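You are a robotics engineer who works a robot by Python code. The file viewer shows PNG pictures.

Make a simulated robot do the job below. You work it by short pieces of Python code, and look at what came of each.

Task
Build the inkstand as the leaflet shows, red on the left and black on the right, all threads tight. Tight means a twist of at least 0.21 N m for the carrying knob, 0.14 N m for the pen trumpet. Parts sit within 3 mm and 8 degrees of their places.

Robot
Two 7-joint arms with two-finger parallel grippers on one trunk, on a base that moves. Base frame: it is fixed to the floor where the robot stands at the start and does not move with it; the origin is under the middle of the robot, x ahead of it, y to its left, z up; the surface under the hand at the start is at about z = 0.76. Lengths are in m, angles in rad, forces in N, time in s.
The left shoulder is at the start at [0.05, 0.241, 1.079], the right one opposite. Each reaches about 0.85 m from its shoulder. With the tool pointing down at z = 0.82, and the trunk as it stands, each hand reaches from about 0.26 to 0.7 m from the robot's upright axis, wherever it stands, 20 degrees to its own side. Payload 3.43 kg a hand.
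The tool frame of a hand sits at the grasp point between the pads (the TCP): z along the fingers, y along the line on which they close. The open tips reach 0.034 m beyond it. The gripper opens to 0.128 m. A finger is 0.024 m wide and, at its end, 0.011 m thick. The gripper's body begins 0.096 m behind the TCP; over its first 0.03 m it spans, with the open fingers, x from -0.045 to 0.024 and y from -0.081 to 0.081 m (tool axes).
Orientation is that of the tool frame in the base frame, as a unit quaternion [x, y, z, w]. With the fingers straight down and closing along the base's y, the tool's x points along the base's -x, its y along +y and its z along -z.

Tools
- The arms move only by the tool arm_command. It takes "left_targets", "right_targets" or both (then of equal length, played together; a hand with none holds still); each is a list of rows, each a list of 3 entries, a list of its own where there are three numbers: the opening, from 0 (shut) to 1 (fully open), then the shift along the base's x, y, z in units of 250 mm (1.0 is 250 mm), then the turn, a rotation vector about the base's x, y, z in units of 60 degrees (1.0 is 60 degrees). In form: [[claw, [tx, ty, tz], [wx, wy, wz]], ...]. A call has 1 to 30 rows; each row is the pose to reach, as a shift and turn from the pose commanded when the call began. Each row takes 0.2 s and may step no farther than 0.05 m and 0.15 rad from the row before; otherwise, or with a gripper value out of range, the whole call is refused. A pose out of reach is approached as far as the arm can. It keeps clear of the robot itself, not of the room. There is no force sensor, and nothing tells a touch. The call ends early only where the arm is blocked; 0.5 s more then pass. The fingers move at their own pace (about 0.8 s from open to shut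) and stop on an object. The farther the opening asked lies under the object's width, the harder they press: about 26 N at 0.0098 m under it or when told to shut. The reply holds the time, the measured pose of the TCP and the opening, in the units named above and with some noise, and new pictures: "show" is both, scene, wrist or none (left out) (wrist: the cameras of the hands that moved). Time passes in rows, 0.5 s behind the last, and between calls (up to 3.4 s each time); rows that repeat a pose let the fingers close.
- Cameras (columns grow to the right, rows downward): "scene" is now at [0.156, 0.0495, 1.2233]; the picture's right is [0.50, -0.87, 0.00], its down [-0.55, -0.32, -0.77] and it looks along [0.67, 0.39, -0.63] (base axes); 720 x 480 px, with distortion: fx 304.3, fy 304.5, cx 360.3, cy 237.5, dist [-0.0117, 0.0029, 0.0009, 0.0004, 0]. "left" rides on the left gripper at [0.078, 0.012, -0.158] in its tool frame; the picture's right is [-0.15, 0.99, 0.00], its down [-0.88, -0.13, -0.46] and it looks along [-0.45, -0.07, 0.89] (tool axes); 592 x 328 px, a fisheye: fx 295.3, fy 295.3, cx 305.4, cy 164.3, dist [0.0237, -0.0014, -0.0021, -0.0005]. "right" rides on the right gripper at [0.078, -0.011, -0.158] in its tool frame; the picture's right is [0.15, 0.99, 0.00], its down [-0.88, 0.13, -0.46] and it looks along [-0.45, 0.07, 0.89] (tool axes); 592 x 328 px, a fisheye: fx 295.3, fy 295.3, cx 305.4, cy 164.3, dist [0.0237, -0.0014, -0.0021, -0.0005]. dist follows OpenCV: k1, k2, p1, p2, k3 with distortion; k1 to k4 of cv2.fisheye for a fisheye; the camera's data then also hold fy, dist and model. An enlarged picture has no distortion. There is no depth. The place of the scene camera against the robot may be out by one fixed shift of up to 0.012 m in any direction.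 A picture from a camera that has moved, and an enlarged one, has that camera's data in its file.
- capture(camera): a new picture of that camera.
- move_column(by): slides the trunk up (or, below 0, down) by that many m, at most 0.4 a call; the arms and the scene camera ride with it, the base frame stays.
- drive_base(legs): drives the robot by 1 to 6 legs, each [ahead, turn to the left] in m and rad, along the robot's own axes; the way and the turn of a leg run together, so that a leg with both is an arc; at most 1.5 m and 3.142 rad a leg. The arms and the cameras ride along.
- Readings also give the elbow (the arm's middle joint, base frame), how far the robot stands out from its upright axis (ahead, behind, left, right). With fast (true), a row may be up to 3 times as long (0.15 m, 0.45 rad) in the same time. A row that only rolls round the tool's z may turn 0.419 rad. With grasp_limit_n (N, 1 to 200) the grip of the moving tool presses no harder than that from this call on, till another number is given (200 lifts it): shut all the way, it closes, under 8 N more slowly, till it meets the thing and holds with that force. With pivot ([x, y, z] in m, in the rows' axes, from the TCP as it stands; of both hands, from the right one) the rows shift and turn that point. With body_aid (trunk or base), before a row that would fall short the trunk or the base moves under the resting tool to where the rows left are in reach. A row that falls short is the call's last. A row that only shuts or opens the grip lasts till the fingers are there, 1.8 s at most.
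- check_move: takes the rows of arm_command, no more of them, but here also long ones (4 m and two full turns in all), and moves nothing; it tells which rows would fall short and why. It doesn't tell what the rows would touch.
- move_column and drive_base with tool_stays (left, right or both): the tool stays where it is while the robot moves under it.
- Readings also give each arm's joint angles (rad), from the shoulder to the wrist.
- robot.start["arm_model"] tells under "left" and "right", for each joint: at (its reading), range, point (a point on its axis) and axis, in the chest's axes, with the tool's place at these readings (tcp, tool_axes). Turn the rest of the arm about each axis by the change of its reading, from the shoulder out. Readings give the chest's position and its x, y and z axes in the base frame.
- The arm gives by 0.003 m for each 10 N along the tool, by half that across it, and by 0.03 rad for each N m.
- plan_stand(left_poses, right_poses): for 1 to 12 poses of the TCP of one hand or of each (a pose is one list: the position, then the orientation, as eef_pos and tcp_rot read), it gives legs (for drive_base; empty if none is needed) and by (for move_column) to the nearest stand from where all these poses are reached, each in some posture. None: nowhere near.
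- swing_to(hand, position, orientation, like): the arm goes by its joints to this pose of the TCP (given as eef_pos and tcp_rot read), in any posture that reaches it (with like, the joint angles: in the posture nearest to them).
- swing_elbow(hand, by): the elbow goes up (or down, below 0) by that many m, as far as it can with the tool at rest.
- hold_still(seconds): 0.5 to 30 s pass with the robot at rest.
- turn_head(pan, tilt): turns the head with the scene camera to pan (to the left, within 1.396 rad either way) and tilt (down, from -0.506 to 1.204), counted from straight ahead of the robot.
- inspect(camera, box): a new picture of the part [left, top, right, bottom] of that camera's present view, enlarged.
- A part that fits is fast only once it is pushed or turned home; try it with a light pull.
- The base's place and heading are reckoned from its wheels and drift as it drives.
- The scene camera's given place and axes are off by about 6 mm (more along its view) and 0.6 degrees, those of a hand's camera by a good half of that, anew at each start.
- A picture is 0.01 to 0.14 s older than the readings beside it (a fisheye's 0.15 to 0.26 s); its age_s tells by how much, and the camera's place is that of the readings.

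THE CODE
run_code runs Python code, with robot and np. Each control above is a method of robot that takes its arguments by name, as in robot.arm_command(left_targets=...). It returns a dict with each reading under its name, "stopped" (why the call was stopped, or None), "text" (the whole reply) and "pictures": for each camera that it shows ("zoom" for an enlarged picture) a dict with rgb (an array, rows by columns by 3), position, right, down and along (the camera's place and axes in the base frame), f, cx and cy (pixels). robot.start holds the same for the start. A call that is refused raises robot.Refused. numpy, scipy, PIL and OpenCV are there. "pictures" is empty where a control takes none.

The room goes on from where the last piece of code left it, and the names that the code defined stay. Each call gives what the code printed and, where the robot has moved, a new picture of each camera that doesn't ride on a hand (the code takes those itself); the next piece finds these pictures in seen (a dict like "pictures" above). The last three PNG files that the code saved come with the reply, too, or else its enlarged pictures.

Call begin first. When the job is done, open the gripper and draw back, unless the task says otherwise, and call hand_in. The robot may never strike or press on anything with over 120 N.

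Request:
begin()

```text
The code runs in /workdir/runs/start0.
time: 0.0
left_eef_pos: [0.3737, 0.4489, 1.1024]
left_tcp_rot: [-0.001, 1.0, 0.0, 0.0]
left_finger_gap: 0.1281
left_joint angles: [-0.094, 2.182, 0.377, 1.553, 2.19, -1.794, 0.204]
left_elbow: [0.0868, 0.4915, 1.2618]
right_eef_pos: [0.4394, 0.0179, 1.0519]
right_tcp_rot: [0.0, 1.0, 0.001, 0.0]
right_finger_gap: 0.1278
right_joint angles: [1.958, 0.096, -1.421, 1.288, 1.901, -1.848, 1.269]
right_elbow: [0.3339, -0.2504, 1.202]
trunk travel left (down, up): [-0.25, 0.151]
robot x, y, heading: [0.002, -0.0022, 0.006]
stands out: [0.485, 0.28, 0.558, 0.314]
chest position: [-0.0005, 0.0006, 1.078]
chest axes: [[1.0, 0.0, 0.0], [0.0, 1.0, 0.0], [0.0, 0.0, 1.0]]
head pan, tilt: [0.524, 0.688]
at 0 s; pictures: scene
```

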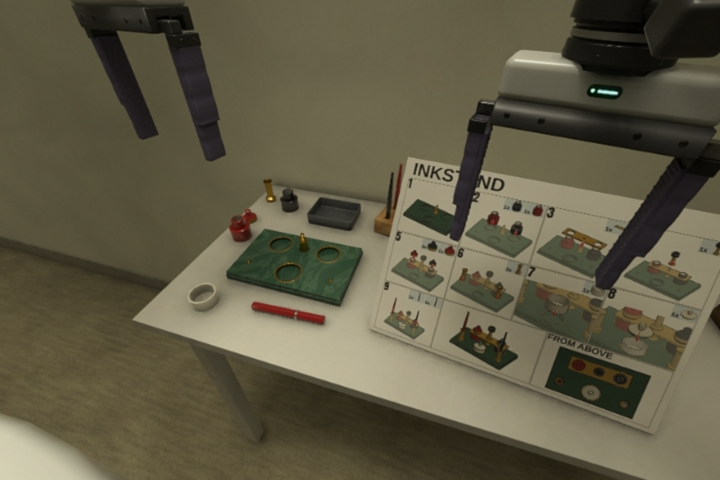

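```python
import json
print({k:v for k,v in robot.start.items() if k not in('pictures',)})
print({k:v for k,v in robot.start['pictures']['scene'].items() if k!='rgb'})
r=robot.inspect(camera='scene',box=[360,150,720,440])
r=robot.inspect(camera='scene',box=[170,160,410,340])
```

```text
{'stopped': None, 'text': 'time: 0.0\nleft_eef_pos: [0.3737, 0.4489, 1.1024]\nleft_tcp_rot: [-0.001, 1.0, 0.0, 0.0]\nleft_finger_gap: 0.1281\nleft_joint angles: [-0.094, 2.182, 0.377, 1.553, 2.19, -1.794, 0.204]\nleft_elbow: [0.0868, 0.4915, 1.2618]\nright_eef_pos: [0.4394, 0.0179, 1.0519]\nright_tcp_rot: [0.0, 1.0, 0.001, 0.0]\nright_finger_gap: 0.1278\nright_joint angles: [1.958, 0.096, -1.421, 1.288, 1.901, -1.848, 1.269]\nright_elbow: [0.3339, -0.2504, 1.202]\ntrunk travel left (down, up): [-0.25, 0.151]\nrobot x, y, heading: [0.002, -0.0022, 0.006]\nstands out: [0.485, 0.28, 0.558, 0.314]\nchest position: [-0.0005, 0.0006, 1.078]\nchest axes: [[1.0, 0.0, 0.0], [0.0, 1.0, 0.0], [0.0, 0.0, 1.0]]\nhead pan, tilt: [0.524, 0.688]', 'time': 0.0, 'left_eef_pos': [0.3737, 0.4489, 1.1024], 'left_tcp_rot': [-0.001, 1.0, 0.0, 0.0], 'left_finger_gap': 0.1281, 'left_joint angles': [-0.094, 2.182, 0.377, 1.553, 2.19, -1.794, 0.204], 'left_elbow': [0.0868, 0.4915, 1.2618], 'right_eef_pos': [0.4394, 0.0179, 1.0519], 'right_tcp_rot': [0.0, 1.0, 0.001, 0.0], 'right_finger_gap': 0.1278, 'right_joint angles': [1.958, 0.096, -1.421, 1.288, 1.901, -1.848, 1.269], 'right_elbow': [0.3339, -0.2504, 1.202], 'trunk travel left (down, up)': [-0.25, 0.151], 'robot x, y, heading': [0.002, -0.0022, 0.006], 'stands out': [0.485, 0.28, 0.558, 0.314], 'chest position': [-0.0005, 0.0006, 1.078], 'chest axes': [[1.0, 0.0, 0.0], [0.0, 1.0, 0.0], [0.0, 0.0, 1.0]], 'head pan, tilt': [0.524, 0.688], 'arm_model': {'left':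 {'at': [-0.09442, 2.18096, 0.37629, 1.55352, 2.19091, -1.79385, 0.20438], 'range': [[-1.15192, 2.96706], [-0.40143, 2.56563], [-2.56563, 2.56563], [0.03491, 2.51327], [-2.86234, 2.86234], [-2.00713, 2.00713], [-3.00197, 3.00197]], 'point': [[0.05, 0.1767, 0.0], [0.05, 0.2411, 0.0], [0.055, 0.3174, 0.0531], [0.0858, 0.491, 0.1811], [0.1783, 0.4886, 0.2138], [0.3731, 0.4485, 0.2591], [0.3731, 0.4485, 0.2041]], 'axis': [[0.0, -1.0, 0.0], [0.9956, 0.0, -0.0942], [-0.054, -0.8195, -0.5705], [0.2941, 0.533, -0.7934], [-0.955, 0.1964, -0.2221], [-0.2014, -0.9795, -0.0002], [-0.0009, 0.0, 1.0]], 'slides': [False, False, False, False, False, False, False], 'tcp': [0.3733, 0.4485, 0.0231], 'tool_axes': [[-1.0, -0.0016, -0.0009], [-0.0016, 1.0, 0.0], [0.0009, 0.0, -1.0]]}, 'right': {'at': [1.95861, 0.09564, -1.42017, 1.28735, 1.90154, -1.84743, 1.26833], 'range': [[-1.15192, 2.96706], [-0.40143, 2.56563], [-2.56563, 2.56563], [0.03491, 2.51327], [-2.86234, 2.86234], [-2.00713, 2.00713], [-3.00197, 3.00197]], 'point': [[0.05, -0.1768, 0.0], [0.05, -0.2412, 0.0], [0.1357, -0.25, 0.035], [0.3363, -0.2511, 0.1202], [0.3814, -0.1703, 0.1526], [0.4399, 0.0171, 0.2083], [0.44, 0.017, 0.1533]], 'axis': [[0.0, -1.0, 0.0], [0.3781, 0.0, -0.9257], [0.9215, -0.0955, 0.3764], [-0.3871, -0.1494, 0.9098], [0.2871, 0.9182, 0.2729], [0.9544, -0.2985, 0.0002], [0.0001, -0.0003, -1.0]], 'slides': [False, False, False, False, False, False, False], 'tcp': [0.44, 0.017, -0.0277], 'tool_axes': [[-1.0, 0.0006, -0.0001], [0.0006, 1.0, -0.0003], [0.0001, -0.0003, -1.0]]}}}
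{'position': array([0.156 , 0.0495, 1.2233]), 'right': array([ 0.4993, -0.8664,  0.    ]), 'down': array([-0.55  , -0.3169, -0.7727]), 'along': array([ 0.6695,  0.3858, -0.6348]), 'f': 304.3, 'cx': 360.3, 'cy': 237.5, 'fy': 304.5, 'dist': array([-0.0117,  0.0029,  0.0009,  0.0004,  0.    ]), 'model': 'radial', 'age_s': 0.122}
at 0 s; pictures: 002_zoom.png, 003_zoom.png
```

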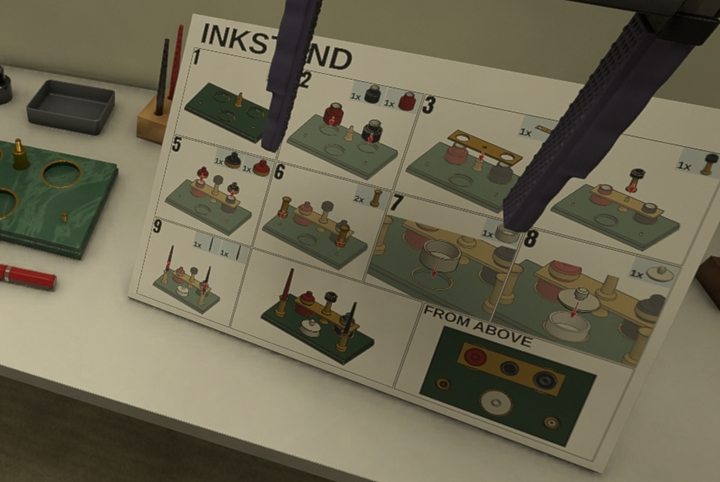

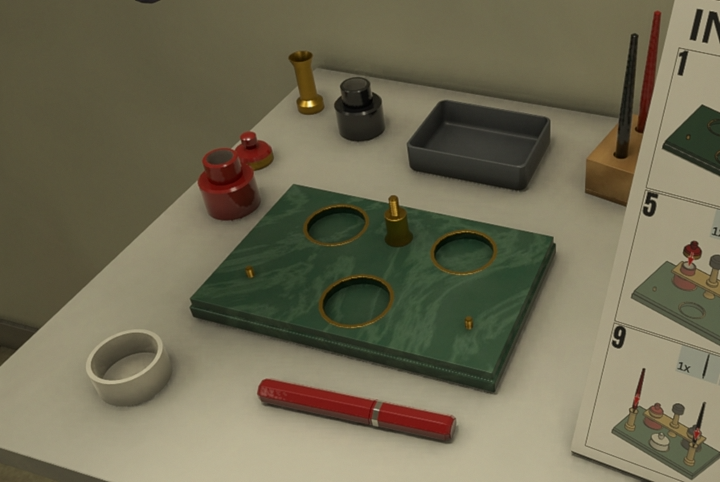

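```python
from PIL import Image
def save(p,name): Image.fromarray(p['rgb']).save(name)
r=robot.turn_head(pan=-0.5,tilt=0.688); save(r['pictures']['scene'],'a.png')
r=robot.turn_head(pan=0.0,tilt=0.688)
r=robot.capture(camera='left'); save(r['pictures']['left'],'b.png')
r=robot.capture(camera='right'); save(r['pictures']['right'],'c.png')
print(r['pictures']['right'].keys())
```

```text
dict_keys(['position', 'right', 'down', 'along', 'f', 'cx', 'cy', 'fy', 'dist', 'model', 'age_s', 'rgb'])
at 3 s; pictures: scene, a.png, b.png, c.png
```

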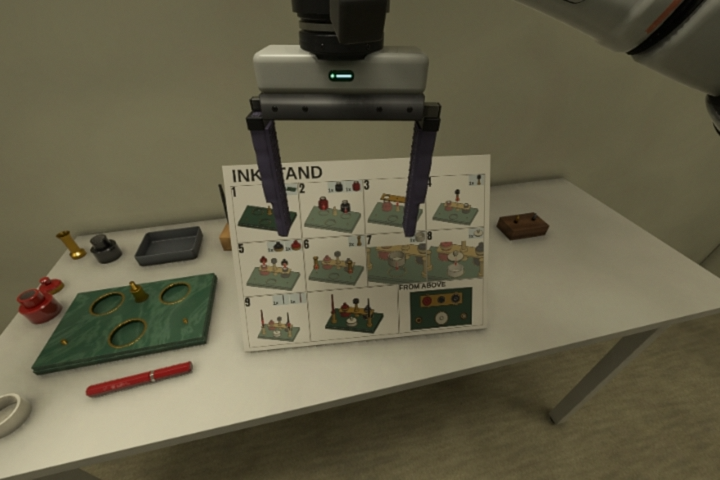

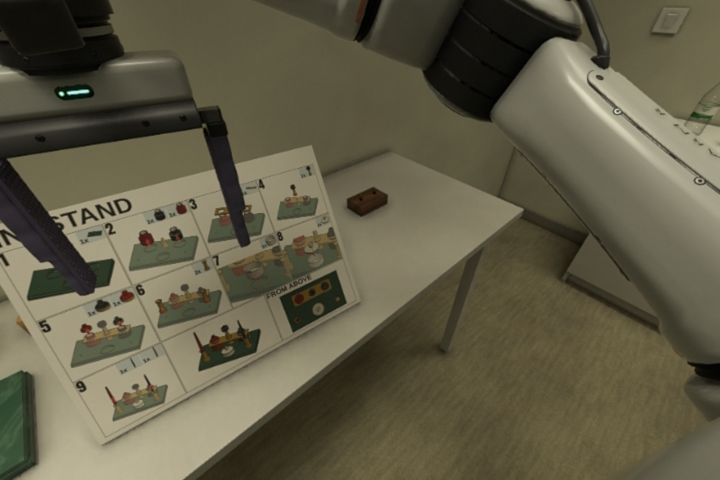

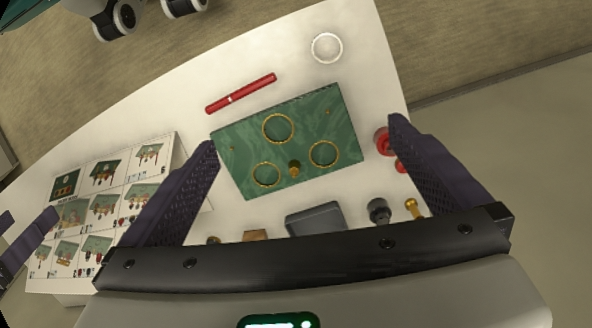

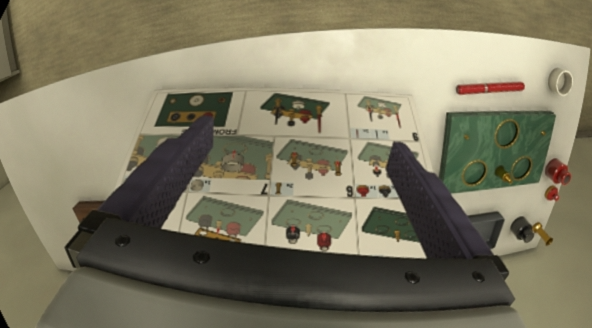

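```python
import cv2
from scipy.spatial.transform import Rotation as Rot
S={}
def upd(r):
    for k,v in r.items():
        if k not in('pictures','text'): S[k]=v
    return r
upd(robot.start)
rows=[[1.0,[-0.04/0.25*i/8,-0.30/0.25*i/8,0.06/0.25*i/8],[0,0,0]] for i in range(1,9)]
r=upd(robot.arm_command(right_targets=rows))
print(r['text'])
r=robot.inspect(camera='scene',box=[220,150,360,260])
r=robot.inspect(camera='scene',box=[350,150,500,260])
r=robot.inspect(camera='scene',box=[220,150,500,360])
```

```text
time: 5.1
left_eef_pos: [0.3738, 0.449, 1.1022]
left_tcp_rot: [-0.001, 1.0, 0.0, 0.0]
left_finger_gap: 0.1281
left_joint angles: [-0.094, 2.182, 0.377, 1.553, 2.19, -1.794, 0.204]
left_elbow: [0.0868, 0.4915, 1.2618]
right_eef_pos: [0.3981, -0.2827, 1.111]
right_tcp_rot: [0.0, 1.0, 0.002, 0.0]
right_finger_gap: 0.1278
right_joint angles: [2.429, 0.892, -1.848, 1.656, 2.143, -1.92, 0.792]
right_elbow: [0.1922, -0.4722, 1.2327]
right joints allow a turn about the tool's z of: [2.443, -3.84]
trunk travel left (down, up): [-0.25, 0.151]
robot x, y, heading: [0.002, -0.0022, 0.006]
stands out: [0.446, 0.28, 0.558, 0.539]
chest position: [-0.0003, 0.0007, 1.078]
chest axes: [[1.0, 0.0001, -0.0002], [-0.0001, 1.0, -0.0001], [0.0002, 0.0001, 1.0]]
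head pan, tilt: [0.002, 0.688]
at 5 s; pictures: scene, 010_zoom.png, 011_zoom.png, 012_zoom.png
```

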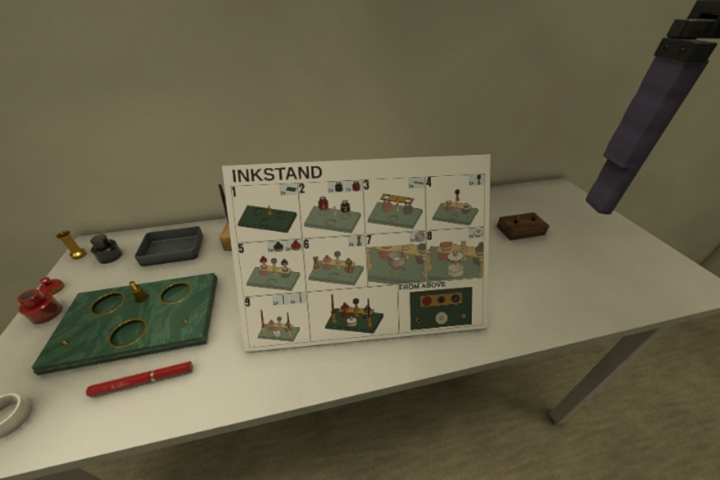

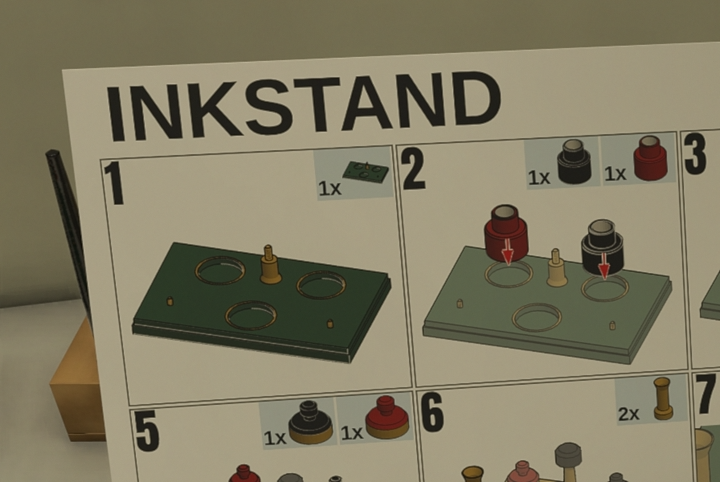

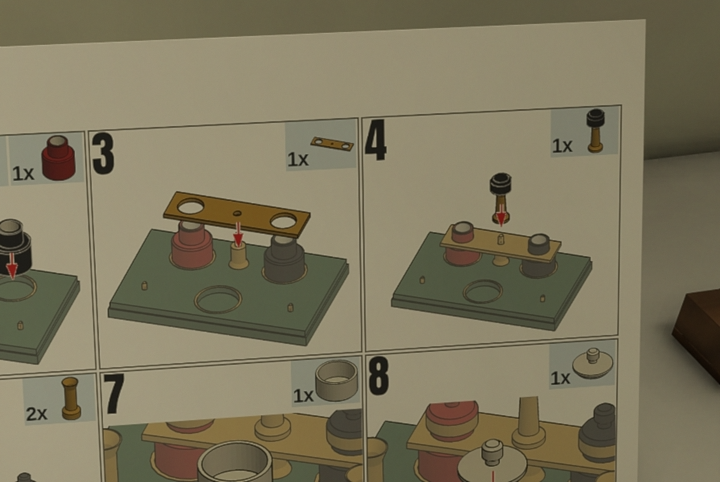

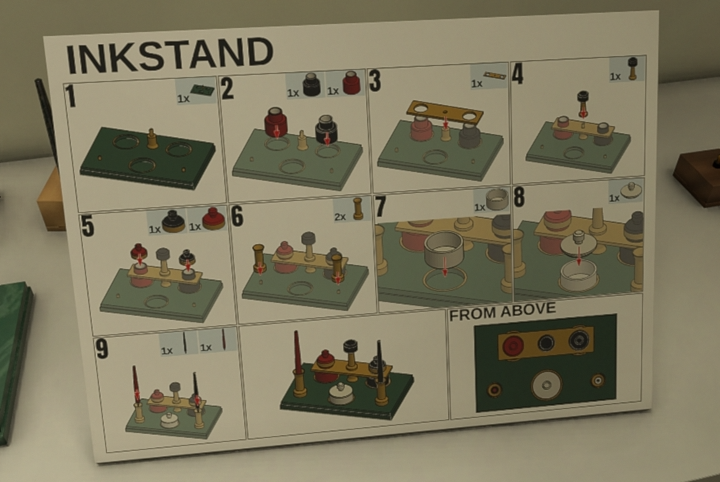

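```python
r=robot.inspect(camera='scene',box=[235,230,370,300])
r=robot.inspect(camera='scene',box=[360,220,490,295])
r=robot.inspect(camera='scene',box=[240,280,400,355])
```

```text
at 5 s; pictures: 014_zoom.png, 015_zoom.png, 016_zoom.png
```

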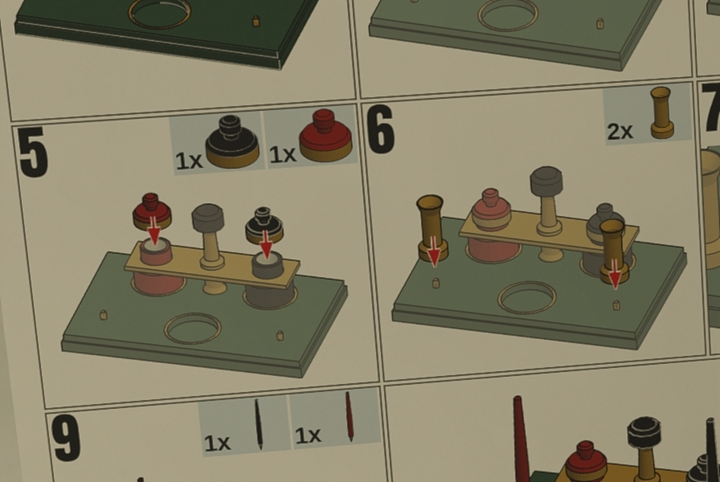

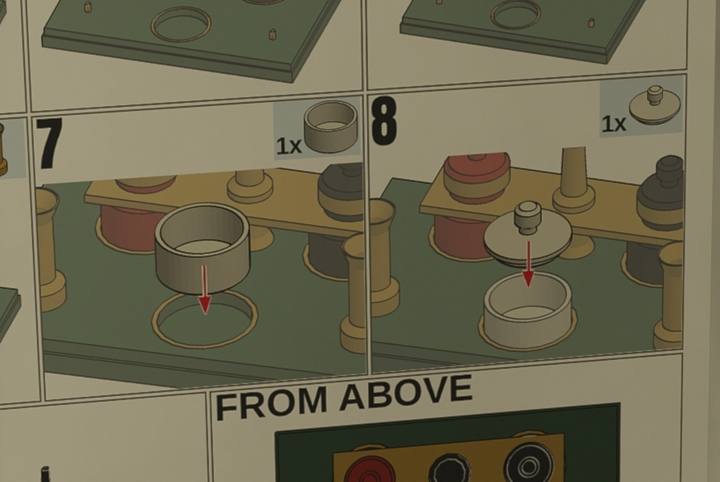

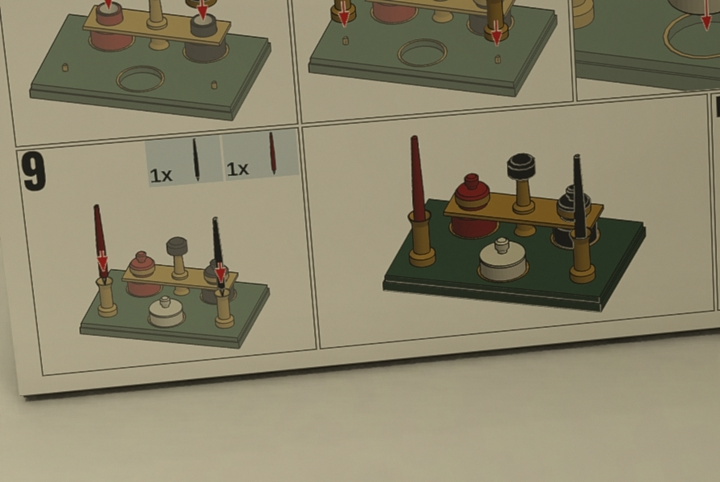

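```python
r=robot.inspect(camera='scene',box=[390,275,495,345])
r=robot.inspect(camera='scene',box=[470,170,620,270])
r=robot.inspect(camera='scene',box=[420,165,495,235])
```

```text
at 5 s; pictures: 017_zoom.png, 018_zoom.png, 019_zoom.png
```

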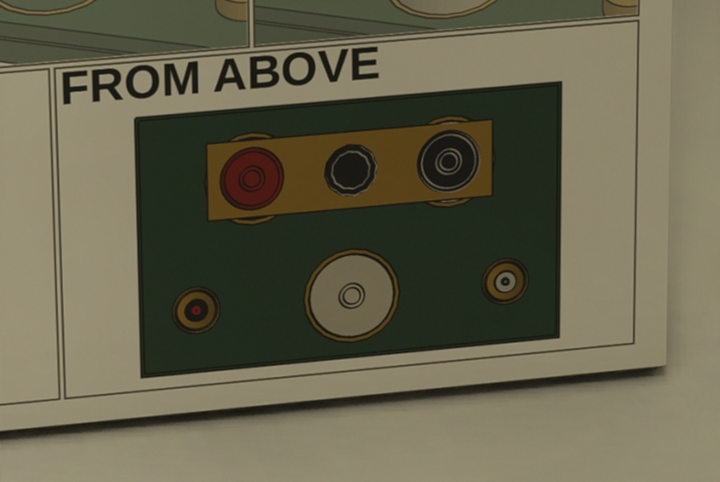

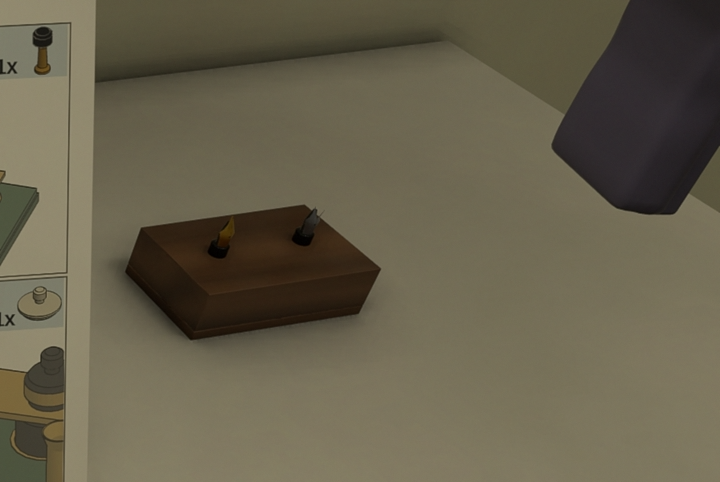

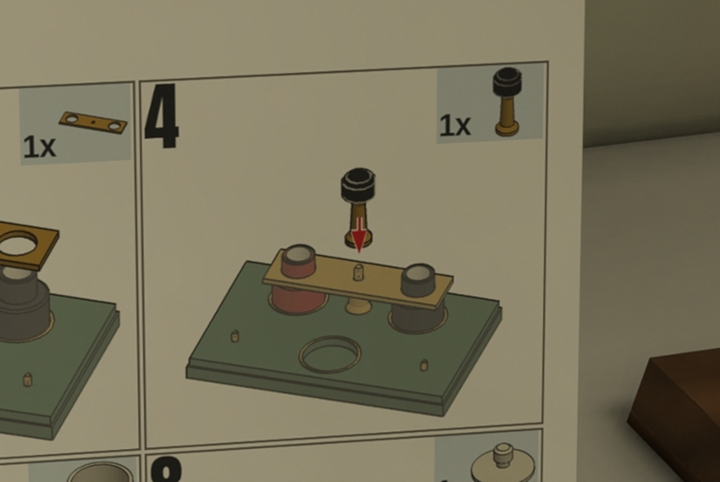

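```python
def ray(p,u,v):
    f=p['f']; fy=p.get('fy',f); 
    K=np.array([[f,0,p['cx']],[0,fy,p['cy']],[0,0,1.]])
    pt=np.array([[[u,v]]],dtype=float)
    m=p.get('model')
    if m=='radial': x,y=cv2.undistortPoints(pt,K,np.array(p['dist'],float))[0,0]
    elif m is not None and 'fish' in m: x,y=cv2.fisheye.undistortPoints(pt,K,np.array(p['dist'],float))[0,0]
    else: x,y=(u-p['cx'])/f,(v-p['cy'])/fy
    d=x*np.array(p['right'])+y*np.array(p['down'])+np.array(p['along'])
    return np.array(p['position'],float),d/np.linalg.norm(d)
def onz(p,u,v,z):
    o,d=ray(p,u,v); return o+d*(z-o[2])/d[2]
def proj(p,X):
    X=np.atleast_2d(np.array(X,float))-np.array(p['position'])
    c=np.stack([X@np.array(p['right']),X@np.array(p['down']),X@np.array(p['along'])],1)
    f=p['f']; fy=p.get('fy',f)
    K=np.array([[f,0,p['cx']],[0,fy,p['cy']],[0,0,1.]])
    m=p.get('model')
    if m=='radial': return cv2.projectPoints(c,np.zeros(3),np.zeros(3),K,np.array(p['dist'],float))[0][:,0]
    if m is not None and 'fish' in m: return cv2.fisheye.projectPoints(c[:,None,:],np.zeros(3),np.zeros(3),K,np.array(p['dist'],float))[0][:,0]
    return np.stack([c[:,0]/c[:,2]*f+p['cx'],c[:,1]/c[:,2]*fy+p['cy']],1)
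def tri(obs):
    A=np.zeros((3,3));b=np.zeros(3);R=[]
    for p,u,v in obs:
        o,d=ray(p,u,v);M=np.eye(3)-np.outer(d,d);A+=M;b+=M@o;R.append((o,M))
    X=np.linalg.solve(A,b)
    return X,[round(float(np.linalg.norm(M@(X-o))),4) for o,M in R]
np.set_printoptions(precision=4,suppress=True,linewidth=150)
p=seen['scene']; p0=robot.start['pictures']['scene']
print(r['pictures']['zoom'].keys(), {k:v for k,v in r['pictures']['zoom'].items() if k!='rgb'})
for n,(u,v) in dict(lb=(247,350),rb=(488,328),tableBR=(562,178),tableFR=(718,270),tf=(400,385),nibs=(523,235)).items(): print(n,onz(p,u,v,0.76))
for n,(u,v) in dict(tFL=(134,320),tBL=(277,182),plateFL=(227,278),plateFR=(341,306),cup=(204,303),red=(241,237),blk=(290,208),tr=(271,200),tray=(334,222),blockp=(383,233)).items(): print(n,onz(p0,u,v,0.76))
print(tri([(p,222,165),(p0,408,157)]))
print(S)
```

```text
dict_keys(['position', 'right', 'down', 'along', 'f', 'cx', 'cy', 'age_s', 'rgb']) {'position': array([0.1694, 0.0002, 1.2231]), 'right': array([ 0.0012, -1.    ,  0.0001]), 'down': array([-0.635 , -0.0008, -0.7725]), 'along': array([ 0.7725,  0.0008, -0.635 ]), 'f': 2090.4, 'cx': -308.9, 'cy': 499.6, 'age_s': 0.094}
lb [0.4394 0.1882 0.76  ]
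rb [ 0.4821 -0.2246  0.76  ]
tableBR [ 1.0308 -0.6374  0.76  ]
tableFR [ 0.6255 -0.7654  0.76  ]
tf [ 0.3825 -0.0595  0.76  ]
nibs [ 0.7432 -0.3942  0.76  ]
tFL [0.2361 0.5694 0.76  ]
tBL [0.7501 0.689  0.76  ]
plateFL [0.3928 0.5043 0.76  ]
plateFR [0.4505 0.2612 0.76  ]
cup [0.3257 0.4913 0.76  ]
red [0.5029 0.5811 0.76  ]
blk [0.6587 0.5601 0.76  ]
tr [0.6633 0.6332 0.76  ]
tray [0.6651 0.4205 0.76  ]
blockp [0.6873 0.2917 0.76  ]
(array([0.6129, 0.22  , 1.0051]), [0.0016, 0.0016])
{'stopped': None, 'time': 5.1, 'left_eef_pos': [0.3738, 0.449, 1.1022], 'left_tcp_rot': [-0.001, 1.0, 0.0, 0.0], 'left_finger_gap': 0.1281, 'left_joint angles': [-0.094, 2.182, 0.377, 1.553, 2.19, -1.794, 0.204], 'left_elbow': [0.0868, 0.4915, 1.2618], 'right_eef_pos': [0.3981, -0.2827, 1.111], 'right_tcp_rot': [0.0, 1.0, 0.002, 0.0], 'right_finger_gap': 0.1278, 'right_joint angles': [2.429, 0.892, -1.848, 1.656, 2.143, -1.92, 0.792], 'right_elbow': [0.1922, -0.4722, 1.2327], 'trunk travel left (down, up)': [-0.25, 0.151], 'robot x, y, heading': [0.002, -0.0022, 0.006], 'stands out': [0.446, 0.28, 0.558, 0.539], 'chest position': [-0.0003, 0.0007, 1.078], 'chest axes': [[1.0, 0.0001, -0.0002], [-0.0001, 1.0, -0.0001], [0.0002, 0.0001, 1.0]], 'head pan, tilt': [0.002, 0.688], 'arm_model': {'left': {'at': [-0.09442, 2.18096, 0.37629, 1.55352, 2.19091, -1.79385, 0.20438], 'range': [[-1.15192, 2.96706], [-0.40143, 2.56563], [-2.56563, 2.56563], [0.03491, 2.51327], [-2.86234, 2.86234], [-2.00713, 2.00713], [-3.00197, 3.00197]], 'point': [[0.05, 0.1767, 0.0], [0.05, 0.2411, 0.0], [0.055, 0.3174, 0.0531], [0.0858, 0.491, 0.1811], [0.1783, 0.4886, 0.2138], [0.3731, 0.4485, 0.2591], [0.3731, 0.4485, 0.2041]], 'axis': [[0.0, -1.0, 0.0], [0.9956, 0.0, -0.0942], [-0.054, -0.8195, -0.5705], [0.2941, 0.533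, -0.7934], [-0.955, 0.1964, -0.2221], [-0.2014, -0.9795, -0.0002], [-0.0009, 0.0, 1.0]], 'slides': [False, False, False, False, False, False, False], 'tcp': [0.3733, 0.4485, 0.0231], 'tool_axes': [[-1.0, -0.0016, -0.0009], [-0.0016, 1.0, 0.0], [0.0009, 0.0, -1.0]]}, 'right': {'at': [1.95861, 0.09564, -1.42017, 1.28735, 1.90154, -1.84743, 1.26833], 'range': [[-1.15192, 2.96706], [-0.40143, 2.56563], [-2.56563, 2.56563], [0.03491, 2.51327], [-2.86234, 2.86234], [-2.00713, 2.00713], [-3.00197, 3.00197]], 'point': [[0.05, -0.1768, 0.0], [0.05, -0.2412, 0.0], [0.1357, -0.25, 0.035], [0.3363, -0.2511, 0.1202], [0.3814, -0.1703, 0.1526], [0.4399, 0.0171, 0.2083], [0.44, 0.017, 0.1533]], 'axis': [[0.0, -1.0, 0.0], [0.3781, 0.0, -0.9257], [0.9215, -0.0955, 0.3764], [-0.3871, -0.1494, 0.9098], [0.2871, 0.9182, 0.2729], [0.9544, -0.2985, 0.0002], [0.0001, -0.0003, -1.0]], 'slides': [False, False, False, False, False, False, False], 'tcp': [0.44, 0.017, -0.0277], 'tool_axes': [[-1.0, 0.0006, -0.0001], [0.0006, 1.0, -0.0003], [0.0001, -0.0003, -1.0]]}}, "right joints allow a turn about the tool's z of": [2.443, -3.84]}
at 5 s; pictures: none, as the robot has not moved
```

```python
G={'left':1.0,'right':1.0}
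def pos(h): return np.array(S[h+'_eef_pos'],float)
def rot(h): return Rot.from_quat(S[h+'_tcp_rot'])
R0=Rot.from_quat([0,1,0,0])
def Rz(deg): return Rot.from_euler('z',deg,degrees=True)
def down(yaw=0,pitch=0):
    # yaw about base z; pitch>0 : fingers lean to point forward (+x at yaw 0)
    return Rz(yaw)*Rot.from_euler('y',-pitch,degrees=True)*R0
def yawof(h):
    x=-rot(h).as_matrix()[:,0]; y=rot(h).as_matrix()[:,1]
    return np.degrees(np.arctan2(-y[0],y[1]))
def mkrows(g,d,rv,step=0.04,rstep=0.13,hold=0):
    d=np.array(d,float);rv=np.array(rv,float)
    n=max(1,int(np.ceil(np.linalg.norm(d)/step-1e-9)),int(np.ceil(np.linalg.norm(rv)/rstep-1e-9)))
    rows=[[float(g),(d*i/n/0.25).tolist(),(rv*i/n/(np.pi/3)).tolist()] for i in range(1,n+1)]
    return rows+[rows[-1]]*hold
def send(h,rows,**kw):
    r=upd(robot.arm_command(**{h+'_targets':rows},**kw))
    if r['stopped']: print('STOPPED',r['stopped'])
    return r
def rel(h,d=(0,0,0),rv=(0,0,0),g=None,step=0.04,rstep=0.13,hold=0,**kw):
    if g is not None: G[h]=g
    d=np.array(d,float);rv=np.array(rv,float)
    n=max(1,int(np.ceil(np.linalg.norm(d)/step-1e-9)),int(np.ceil(np.linalg.norm(rv)/rstep-1e-9)))
    k=int(np.ceil((n+hold)/30))
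    for i in range(k):
        r=send(h,mkrows(G[h],d/k,rv/k,step,rstep,hold if i==k-1 else 0)[:30] if False else mkrows(G[h],d/k,rv/k,step,rstep,hold if i==k-1 else 0),**kw)
        if r['stopped']: break
    return r
def goto(h,P=None,R=None,g=None,fix=0,**kw):
    for i in range(1+fix):
        d=np.zeros(3) if P is None else np.array(P,float)-pos(h)
        rv=np.zeros(3) if R is None else (R*rot(h).inv()).as_rotvec()
        r=rel(h,d,rv,g,**kw)
        if r['stopped']: break
    return r
def st(h):
    m=rot(h).as_matrix()
    print(h,'t',S['time'],'pos',pos(h),'yaw %.2f'%yawof(h),'zaxis',m[:,2],'gap',S[h+'_finger_gap'],'q',S[h+'_joint angles'])
def cap(c,name=None):
    r=robot.capture(camera=c); p=r['pictures'][c]
    if name: save(p,name)
    return p
def zoom(c,box,name=None):
    r=robot.inspect(camera=c,box=[int(round(b)) for b in box]); p=r['pictures']['zoom']
    if name: save(p,name)
    return p
r=goto('left',[0.52,0.33,1.17],down(0)); st('left'); print(r['text'])
pl1=cap('left','a.png')
```

```text
left t 6.8 pos [0.5088 0.3359 1.1651] yaw 0.11 zaxis [ 0.006  0.    -1.   ] gap 0.1281 q [-0.778, 2.569, 1.143, 0.89, 2.061, -2.004, 0.284]
time: 6.8
left_eef_pos: [0.5088, 0.3359, 1.1651]
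left_tcp_rot: [-0.001, 1.0, 0.0, 0.003]
left_finger_gap: 0.1281
left_joint angles: [-0.778, 2.569, 1.143, 0.89, 2.061, -2.004, 0.284]
left_elbow: [0.2444, 0.3966, 1.2635]
left hand out of reach, approached as far as the arm can: row 6 (row 6: joint 2, 6 at its end (1 is at the shoulder); short by 0.013 m and 0.0 rad)
right_eef_pos: [0.3982, -0.2826, 1.111]
right_tcp_rot: [0.0, 1.0, 0.0, 0.0]
right_finger_gap: 0.1278
right_joint angles: [2.429, 0.888, -1.848, 1.655, 2.143, -1.923, 0.794]
right_elbow: [0.1927, -0.4713, 1.2322]
left joints allow a turn about the tool's z of: [3.316, -2.618]
trunk travel left (down, up): [-0.25, 0.151]
robot x, y, heading: [0.002, -0.0022, 0.006]
stands out: [0.553, 0.28, 0.461, 0.538]
chest position: [0.001, -0.0012, 1.0783]
chest axes: [[1.0, 0.0, 0.0002], [0.0, 1.0, 0.0], [-0.0002, 0.0, 1.0]]
head pan, tilt: [0.002, 0.688]
at 7 s; pictures: scene, a.png
```

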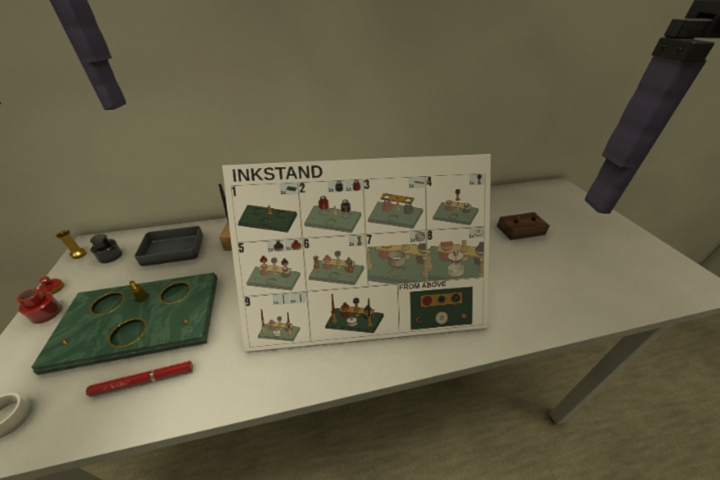

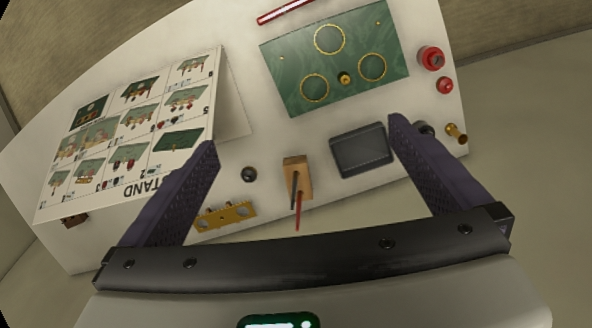

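```python
z1=zoom('left',[160,130,340,250])
z2=zoom('left',[320,30,490,190])
```

```text
at 7 s; pictures: 023_zoom.png, 024_zoom.png
```

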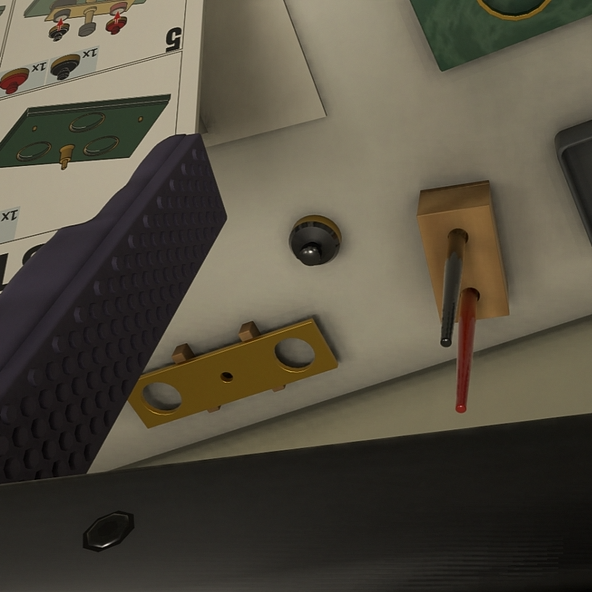

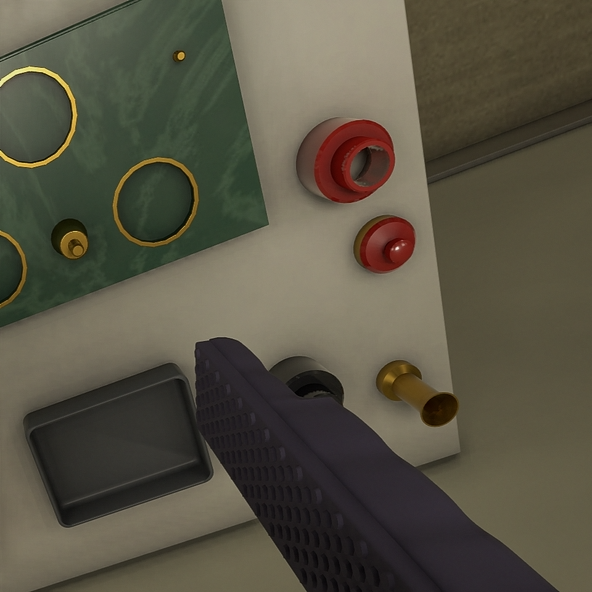

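```python
r=upd(robot.move_column(by=0.12)); st('left')
def chk(h,P,R):
    d=np.array(P,float)-pos(h); rv=(R*rot(h).inv()).as_rotvec()
    r=robot.check_move(**{h+'_targets':[[G[h],(d/0.25).tolist(),(rv/(np.pi/3)).tolist()]]})
    print(r['text'])
chk('left',[0.66,0.28,1.17],down(-75,10))
chk('right',[0.68,-0.3,1.17],down(90,0))
```

```text
left t 8.9 pos [0.5096 0.3362 1.2833] yaw 0.11 zaxis [ 0.006  0.    -1.   ] gap 0.1281 q [-0.791, 2.562, 1.175, 0.895, 2.039, -2.012, 0.293]
left hand would fall short: row 1 (row 1: joint 2, 6 at its end (1 is at the shoulder); short by 0.161 m and 1.082 rad; no clear posture reaches the last pose from here; it does with the base 0.1 m ahead and 0.0 to the left; it does with the tool turned by [0.14, -0.506, 0.087] rad about the base axes; with body_aid the robot looks for a place from which the rows are in reach)
right hand would fall short: row 1 (row 1: joint 4 at its end (1 is at the shoulder); short by 0.063 m and 0.332 rad; no clear posture reaches the last pose from here; it does with the base 0.2 m ahead and 0.0 to the left; it does with the tool turned by [0.0, -0.524, 0.0] rad about the base axes; with body_aid the robot looks for a place from which the rows are in reach)
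at 9 s; pictures: scene
```

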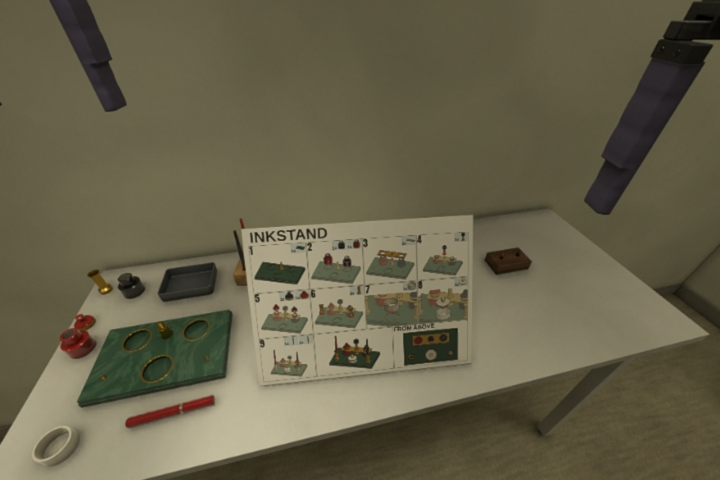

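```python
r=upd(robot.turn_head(pan=0.2,tilt=1.2))
r=goto('right',[0.40,-0.28,1.12],down(0,-45)); st('right'); print(r['text'])
pr=cap('right','a.png')
```

```text
right t 12.1 pos [ 0.3998 -0.2807  1.1219] yaw -0.09 zaxis [-0.6953  0.0037 -0.7187] gap 0.1278 q [2.234, 0.45, -2.543, 1.216, 2.642, -2.014, 0.368]
time: 12.1
left_eef_pos: [0.5084, 0.3353, 1.2838]
left_tcp_rot: [0.0, 1.0, 0.001, 0.003]
left_finger_gap: 0.1281
left_joint angles: [-0.791, 2.56, 1.175, 0.899, 2.039, -2.011, 0.293]
left_elbow: [0.2477, 0.3986, 1.3816]
right_eef_pos: [0.3998, -0.2807, 1.1219]
right_tcp_rot: [0.0, 0.927, 0.002, -0.375]
right_finger_gap: 0.1278
right_joint angles: [2.234, 0.45, -2.543, 1.216, 2.642, -2.014, 0.368]
right_elbow: [0.2845, -0.3674, 1.3611]
right joints allow a turn about the tool's z of: [2.618, -3.316]
trunk travel left (down, up): [-0.37, 0.031]
robot x, y, heading: [0.002, -0.0022, 0.006]
stands out: [0.619, 0.28, 0.463, 0.437]
chest position: [0.0001, 0.0003, 1.1997]
chest axes: [[1.0, -0.0001, 0.0001], [0.0001, 1.0, 0.0002], [-0.0001, -0.0002, 1.0]]
head pan, tilt: [0.199, 1.201]
at 12 s; pictures: scene, a.png
```

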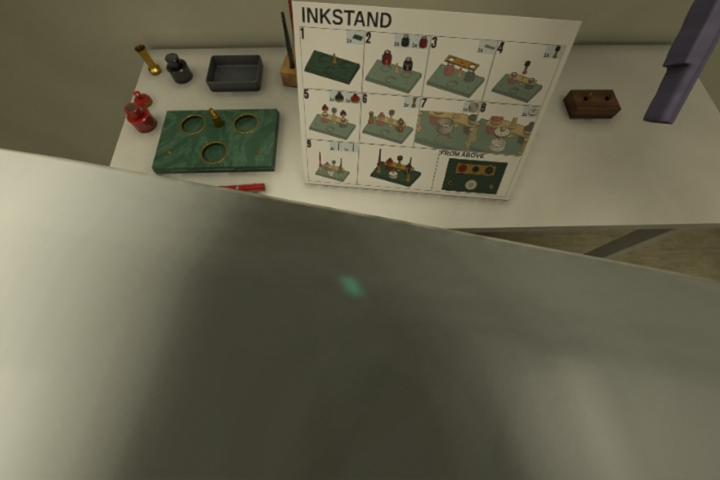

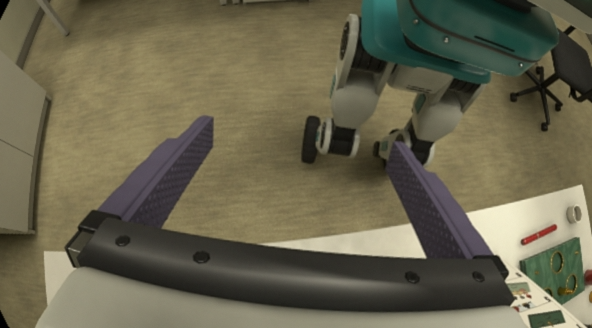

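```python
r=upd(robot.turn_head(pan=0.3,tilt=0.7))
r=goto('right',[0.25,-0.50,1.05],down(-75,-60)); st('right'); print(r['text'])
pr2=cap('right','a.png')
```

```text
right t 15.2 pos [ 0.3176 -0.3998  1.0807] yaw -41.22 zaxis [-0.5766  0.5462 -0.6076] gap 0.1278 q [2.306, 1.168, -2.531, 1.374, 2.569, -2.011, 0.824]
time: 15.2
left_eef_pos: [0.5085, 0.3355, 1.2836]
left_tcp_rot: [-0.001, 1.0, 0.0, 0.002]
left_finger_gap: 0.1281
left_joint angles: [-0.792, 2.557, 1.175, 0.906, 2.039, -2.007, 0.297]
left_elbow: [0.2462, 0.3955, 1.3854]
right_eef_pos: [0.3176, -0.3998, 1.0807]
right_tcp_rot: [0.305, 0.843, 0.177, -0.406]
right_finger_gap: 0.1278
right_joint angles: [2.306, 1.168, -2.531, 1.374, 2.569, -2.011, 0.824]
right_elbow: [0.1579, -0.5216, 1.2766]
right hand out of reach, approached as far as the arm can: row 7 (row 7: joint 3, 6 at its end (1 is at the shoulder); short by 0.026 m and 0.122 rad)
right joints allow a turn about the tool's z of: [2.094, -3.84]
trunk travel left (down, up): [-0.37, 0.031]
robot x, y, heading: [0.002, -0.0022, 0.006]
stands out: [0.553, 0.28, 0.464, 0.589]
chest position: [0.0001, 0.0002, 1.2007]
chest axes: [[1.0, 0.0, 0.0], [0.0, 1.0, 0.0001], [0.0, -0.0001, 1.0]]
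head pan, tilt: [0.302, 0.698]
at 15 s; pictures: scene, a.png
```

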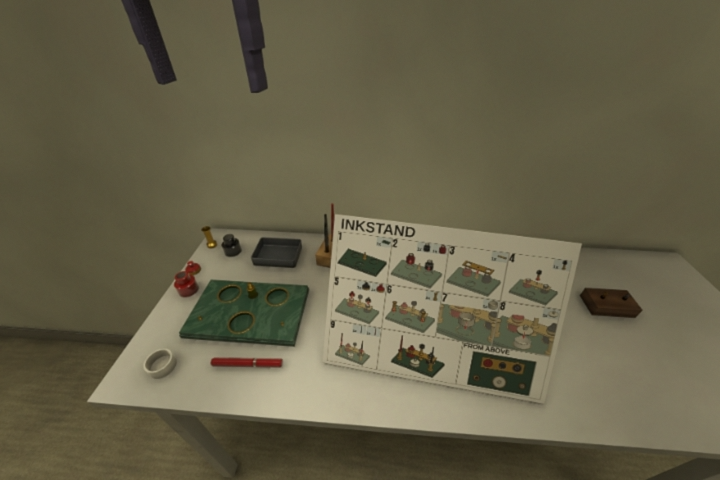

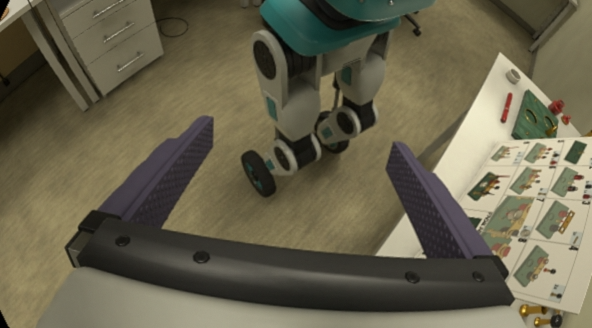

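```python
print(tri([(pr,312,140),(pr2,257,172)]), tri([(pr,352,103),(pr2,297,118)]), tri([(pr,346,40),(pr2,263,58)]))
for uv in [(418,21),(420,40),(521,68),(552,38),(470,82)]:
    o,d=ray(pr,*uv)
    print(uv,[ (o+d*t).round(3).tolist() for t in (0.5,0.6,0.7,0.8)], proj(pr2,[o+d*t for t in (0.5,0.6,0.7,0.8)]).round(0).tolist())
z=zoom('right',[490,250,592,328])
z=zoom('right',[240,0,440,110])
```

```text
(array([-0.0483, -0.1822,  0.0612]), [0.0041, 0.0041]) (array([ 0.0516, -0.1336,  0.5918]), [0.0066, 0.0066]) (array([-0.0501, -0.1846,  0.7388]), [0.0018, 0.0018])
(418, 21) [[0.1, -0.117, 0.984], [0.029, -0.082, 0.922], [-0.041, -0.047, 0.861], [-0.112, -0.012, 0.799]] [[357.0, 0.0], [337.0, 3.0], [322.0, 5.0], [311.0, 6.0]]
(420, 40) [[0.123, -0.108, 0.965], [0.056, -0.071, 0.899], [-0.01, -0.034, 0.834], [-0.076, 0.003, 0.769]] [[367.0, 16.0], [347.0, 18.0], [332.0, 20.0], [321.0, 22.0]]
(521, 68) [[0.179, 0.034, 1.03], [0.124, 0.1, 0.978], [0.069, 0.165, 0.926], [0.014, 0.23, 0.874]] [[453.0, -5.0], [437.0, -5.0], [424.0, -4.0], [415.0, -4.0]]
(552, 38) [[0.155, 0.056, 1.092], [0.096, 0.126, 1.052], [0.036, 0.196, 1.012], [-0.024, 0.265, 0.972]] [[465.0, -40.0], [448.0, -41.0], [436.0, -42.0], [426.0, -42.0]]
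(470, 82) [[0.184, -0.024, 0.966], [0.13, 0.03, 0.902], [0.076, 0.083, 0.837], [0.022, 0.137, 0.772]] [[422.0, 28.0], [405.0, 30.0], [392.0, 31.0], [382.0, 32.0]]
at 15 s; pictures: 037_zoom.png, 038_zoom.png
```

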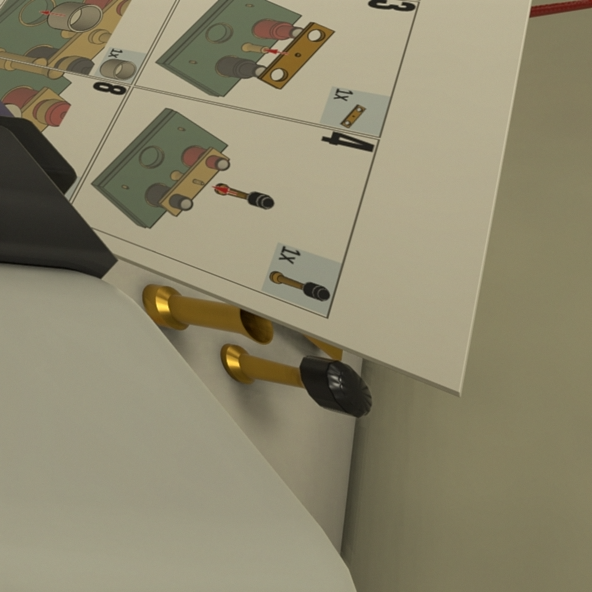

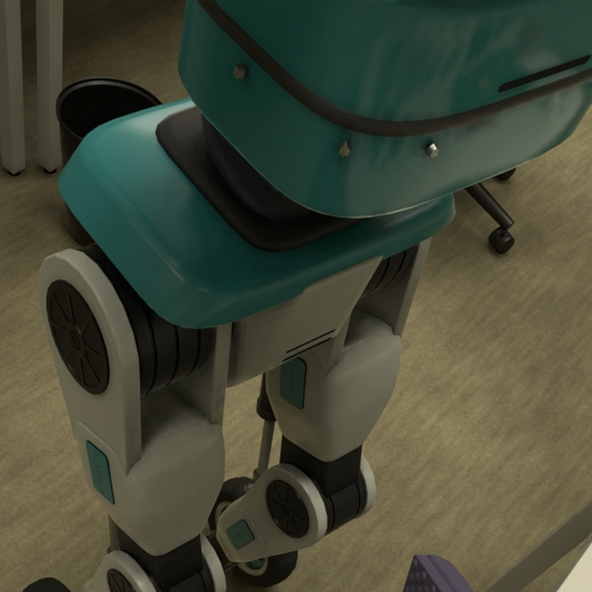

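```python
print('leg',onz(p0,258,438,0.0))
r=goto('right',[0.40,-0.28,1.17],down(0,0)); st('right')
r=upd(robot.drive_base(legs=[[0,0.215],[0.13,0]])); print(r['text'])
r=upd(robot.turn_head(pan=0.2,tilt=0.8))
```

```text
leg [0.3025 0.5505 0.    ]
right t 17.4 pos [ 0.3996 -0.2781  1.1694] yaw 0.00 zaxis [-0.002  -0.012  -0.9999] gap 0.1278 q [2.473, 0.916, -2.053, 1.806, 2.126, -1.724, 0.801]
time: 19.9
left_eef_pos: [0.5492, 0.4612, 1.2833]
left_tcp_rot: [-0.105, 0.994, -0.001, 0.004]
left_finger_gap: 0.1281
left_joint angles: [-0.791, 2.562, 1.175, 0.894, 2.039, -2.012, 0.291]
left_elbow: [0.2842, 0.464, 1.3807]
right_eef_pos: [0.5722, -0.1635, 1.1693]
right_tcp_rot: [-0.103, 0.995, -0.004, 0.0]
right_finger_gap: 0.1278
right_joint angles: [2.473, 0.92, -2.053, 1.806, 2.126, -1.726, 0.799]
right_elbow: [0.4003, -0.4021, 1.3494]
trunk travel left (down, up): [-0.369, 0.032]
robot x, y, heading: [0.1207, 0.0255, 0.212]
stands out: [0.553, 0.28, 0.462, 0.549]
chest position: [0.1224, 0.0265, 1.1985]
chest axes: [[0.9778, 0.2097, 0.0004], [-0.2097, 0.9778, 0.0], [-0.0004, -0.0001, 1.0]]
head pan, tilt: [0.302, 0.698]
at 21 s; pictures: scene
```

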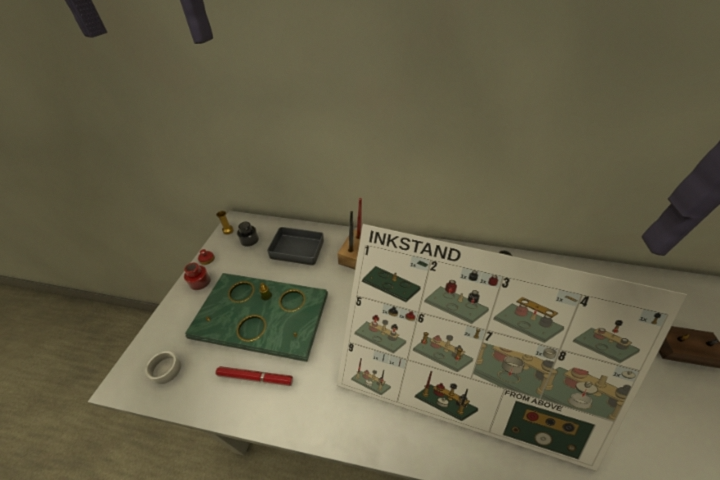

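```python
chk('right',[0.76,-0.12,1.12],down(100,0))
chk('right',[0.74,-0.10,1.14],down(12,10))
chk('left',[0.72,0.28,1.12],down(-78,0))
```

```text
every row is in reach
every row is in reach
left hand would fall short: row 1 (row 1: joint 2, 6 at its end (1 is at the shoulder); short by 0.271 m and 1.431 rad; no clear posture reaches the last pose from here; it does with the base 0.1 m ahead and 0.0 to the left; it does with the tool turned by [0.052, -0.262, 0.0] rad about the base axes; with body_aid the robot looks for a place from which the rows are in reach)
at 21 s; pictures: scene
```

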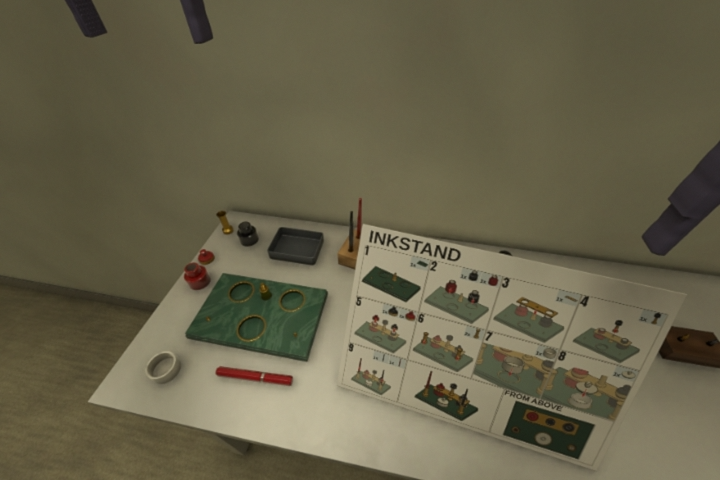

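```python
r=goto('right',[0.76,-0.12,1.12],down(100,0)); st('right')
pr3=cap('right','a.png')
z3=zoom('right',[200,40,420,240])
```

```text
right t 23.8 pos [ 0.7594 -0.121   1.1199] yaw 100.46 zaxis [-0.0018  0.0041 -1.    ] gap 0.1278 q [1.981, 0.492, -1.874, 0.904, 1.918, -1.717, -1.159]
at 24 s; pictures: scene, a.png
```

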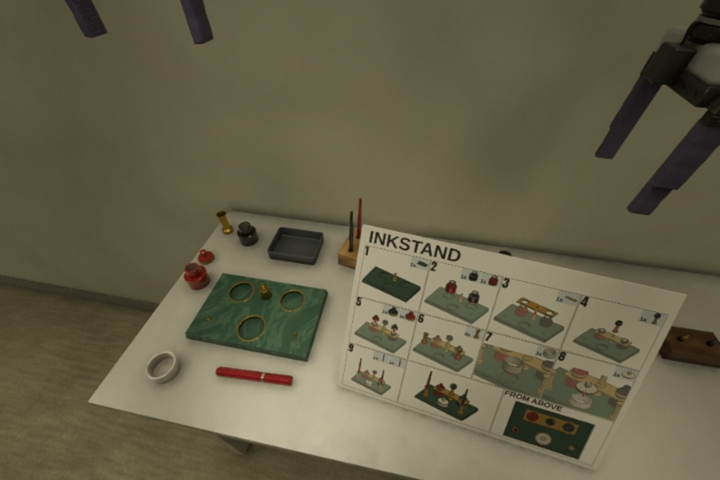

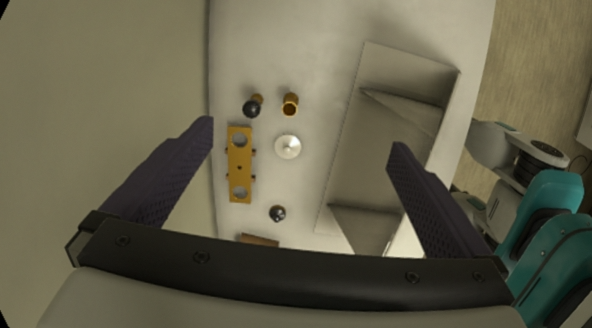

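```python
save(z3,'a.png')
r=goto('right',[0.755,0.0,1.12],down(100,0)); st('right')
pr4=cap('right','b.png')
z4=zoom('right',[200,0,400,200],'c.png')
```

```text
right t 25.0 pos [ 0.7518 -0.003   1.1184] yaw 99.82 zaxis [-0.0008 -0.0072 -1.    ] gap 0.1278 q [1.937, 0.19, -1.843, 0.703, 1.946, -1.724, -1.038]
at 25 s; pictures: scene, a.png, b.png, c.png
```

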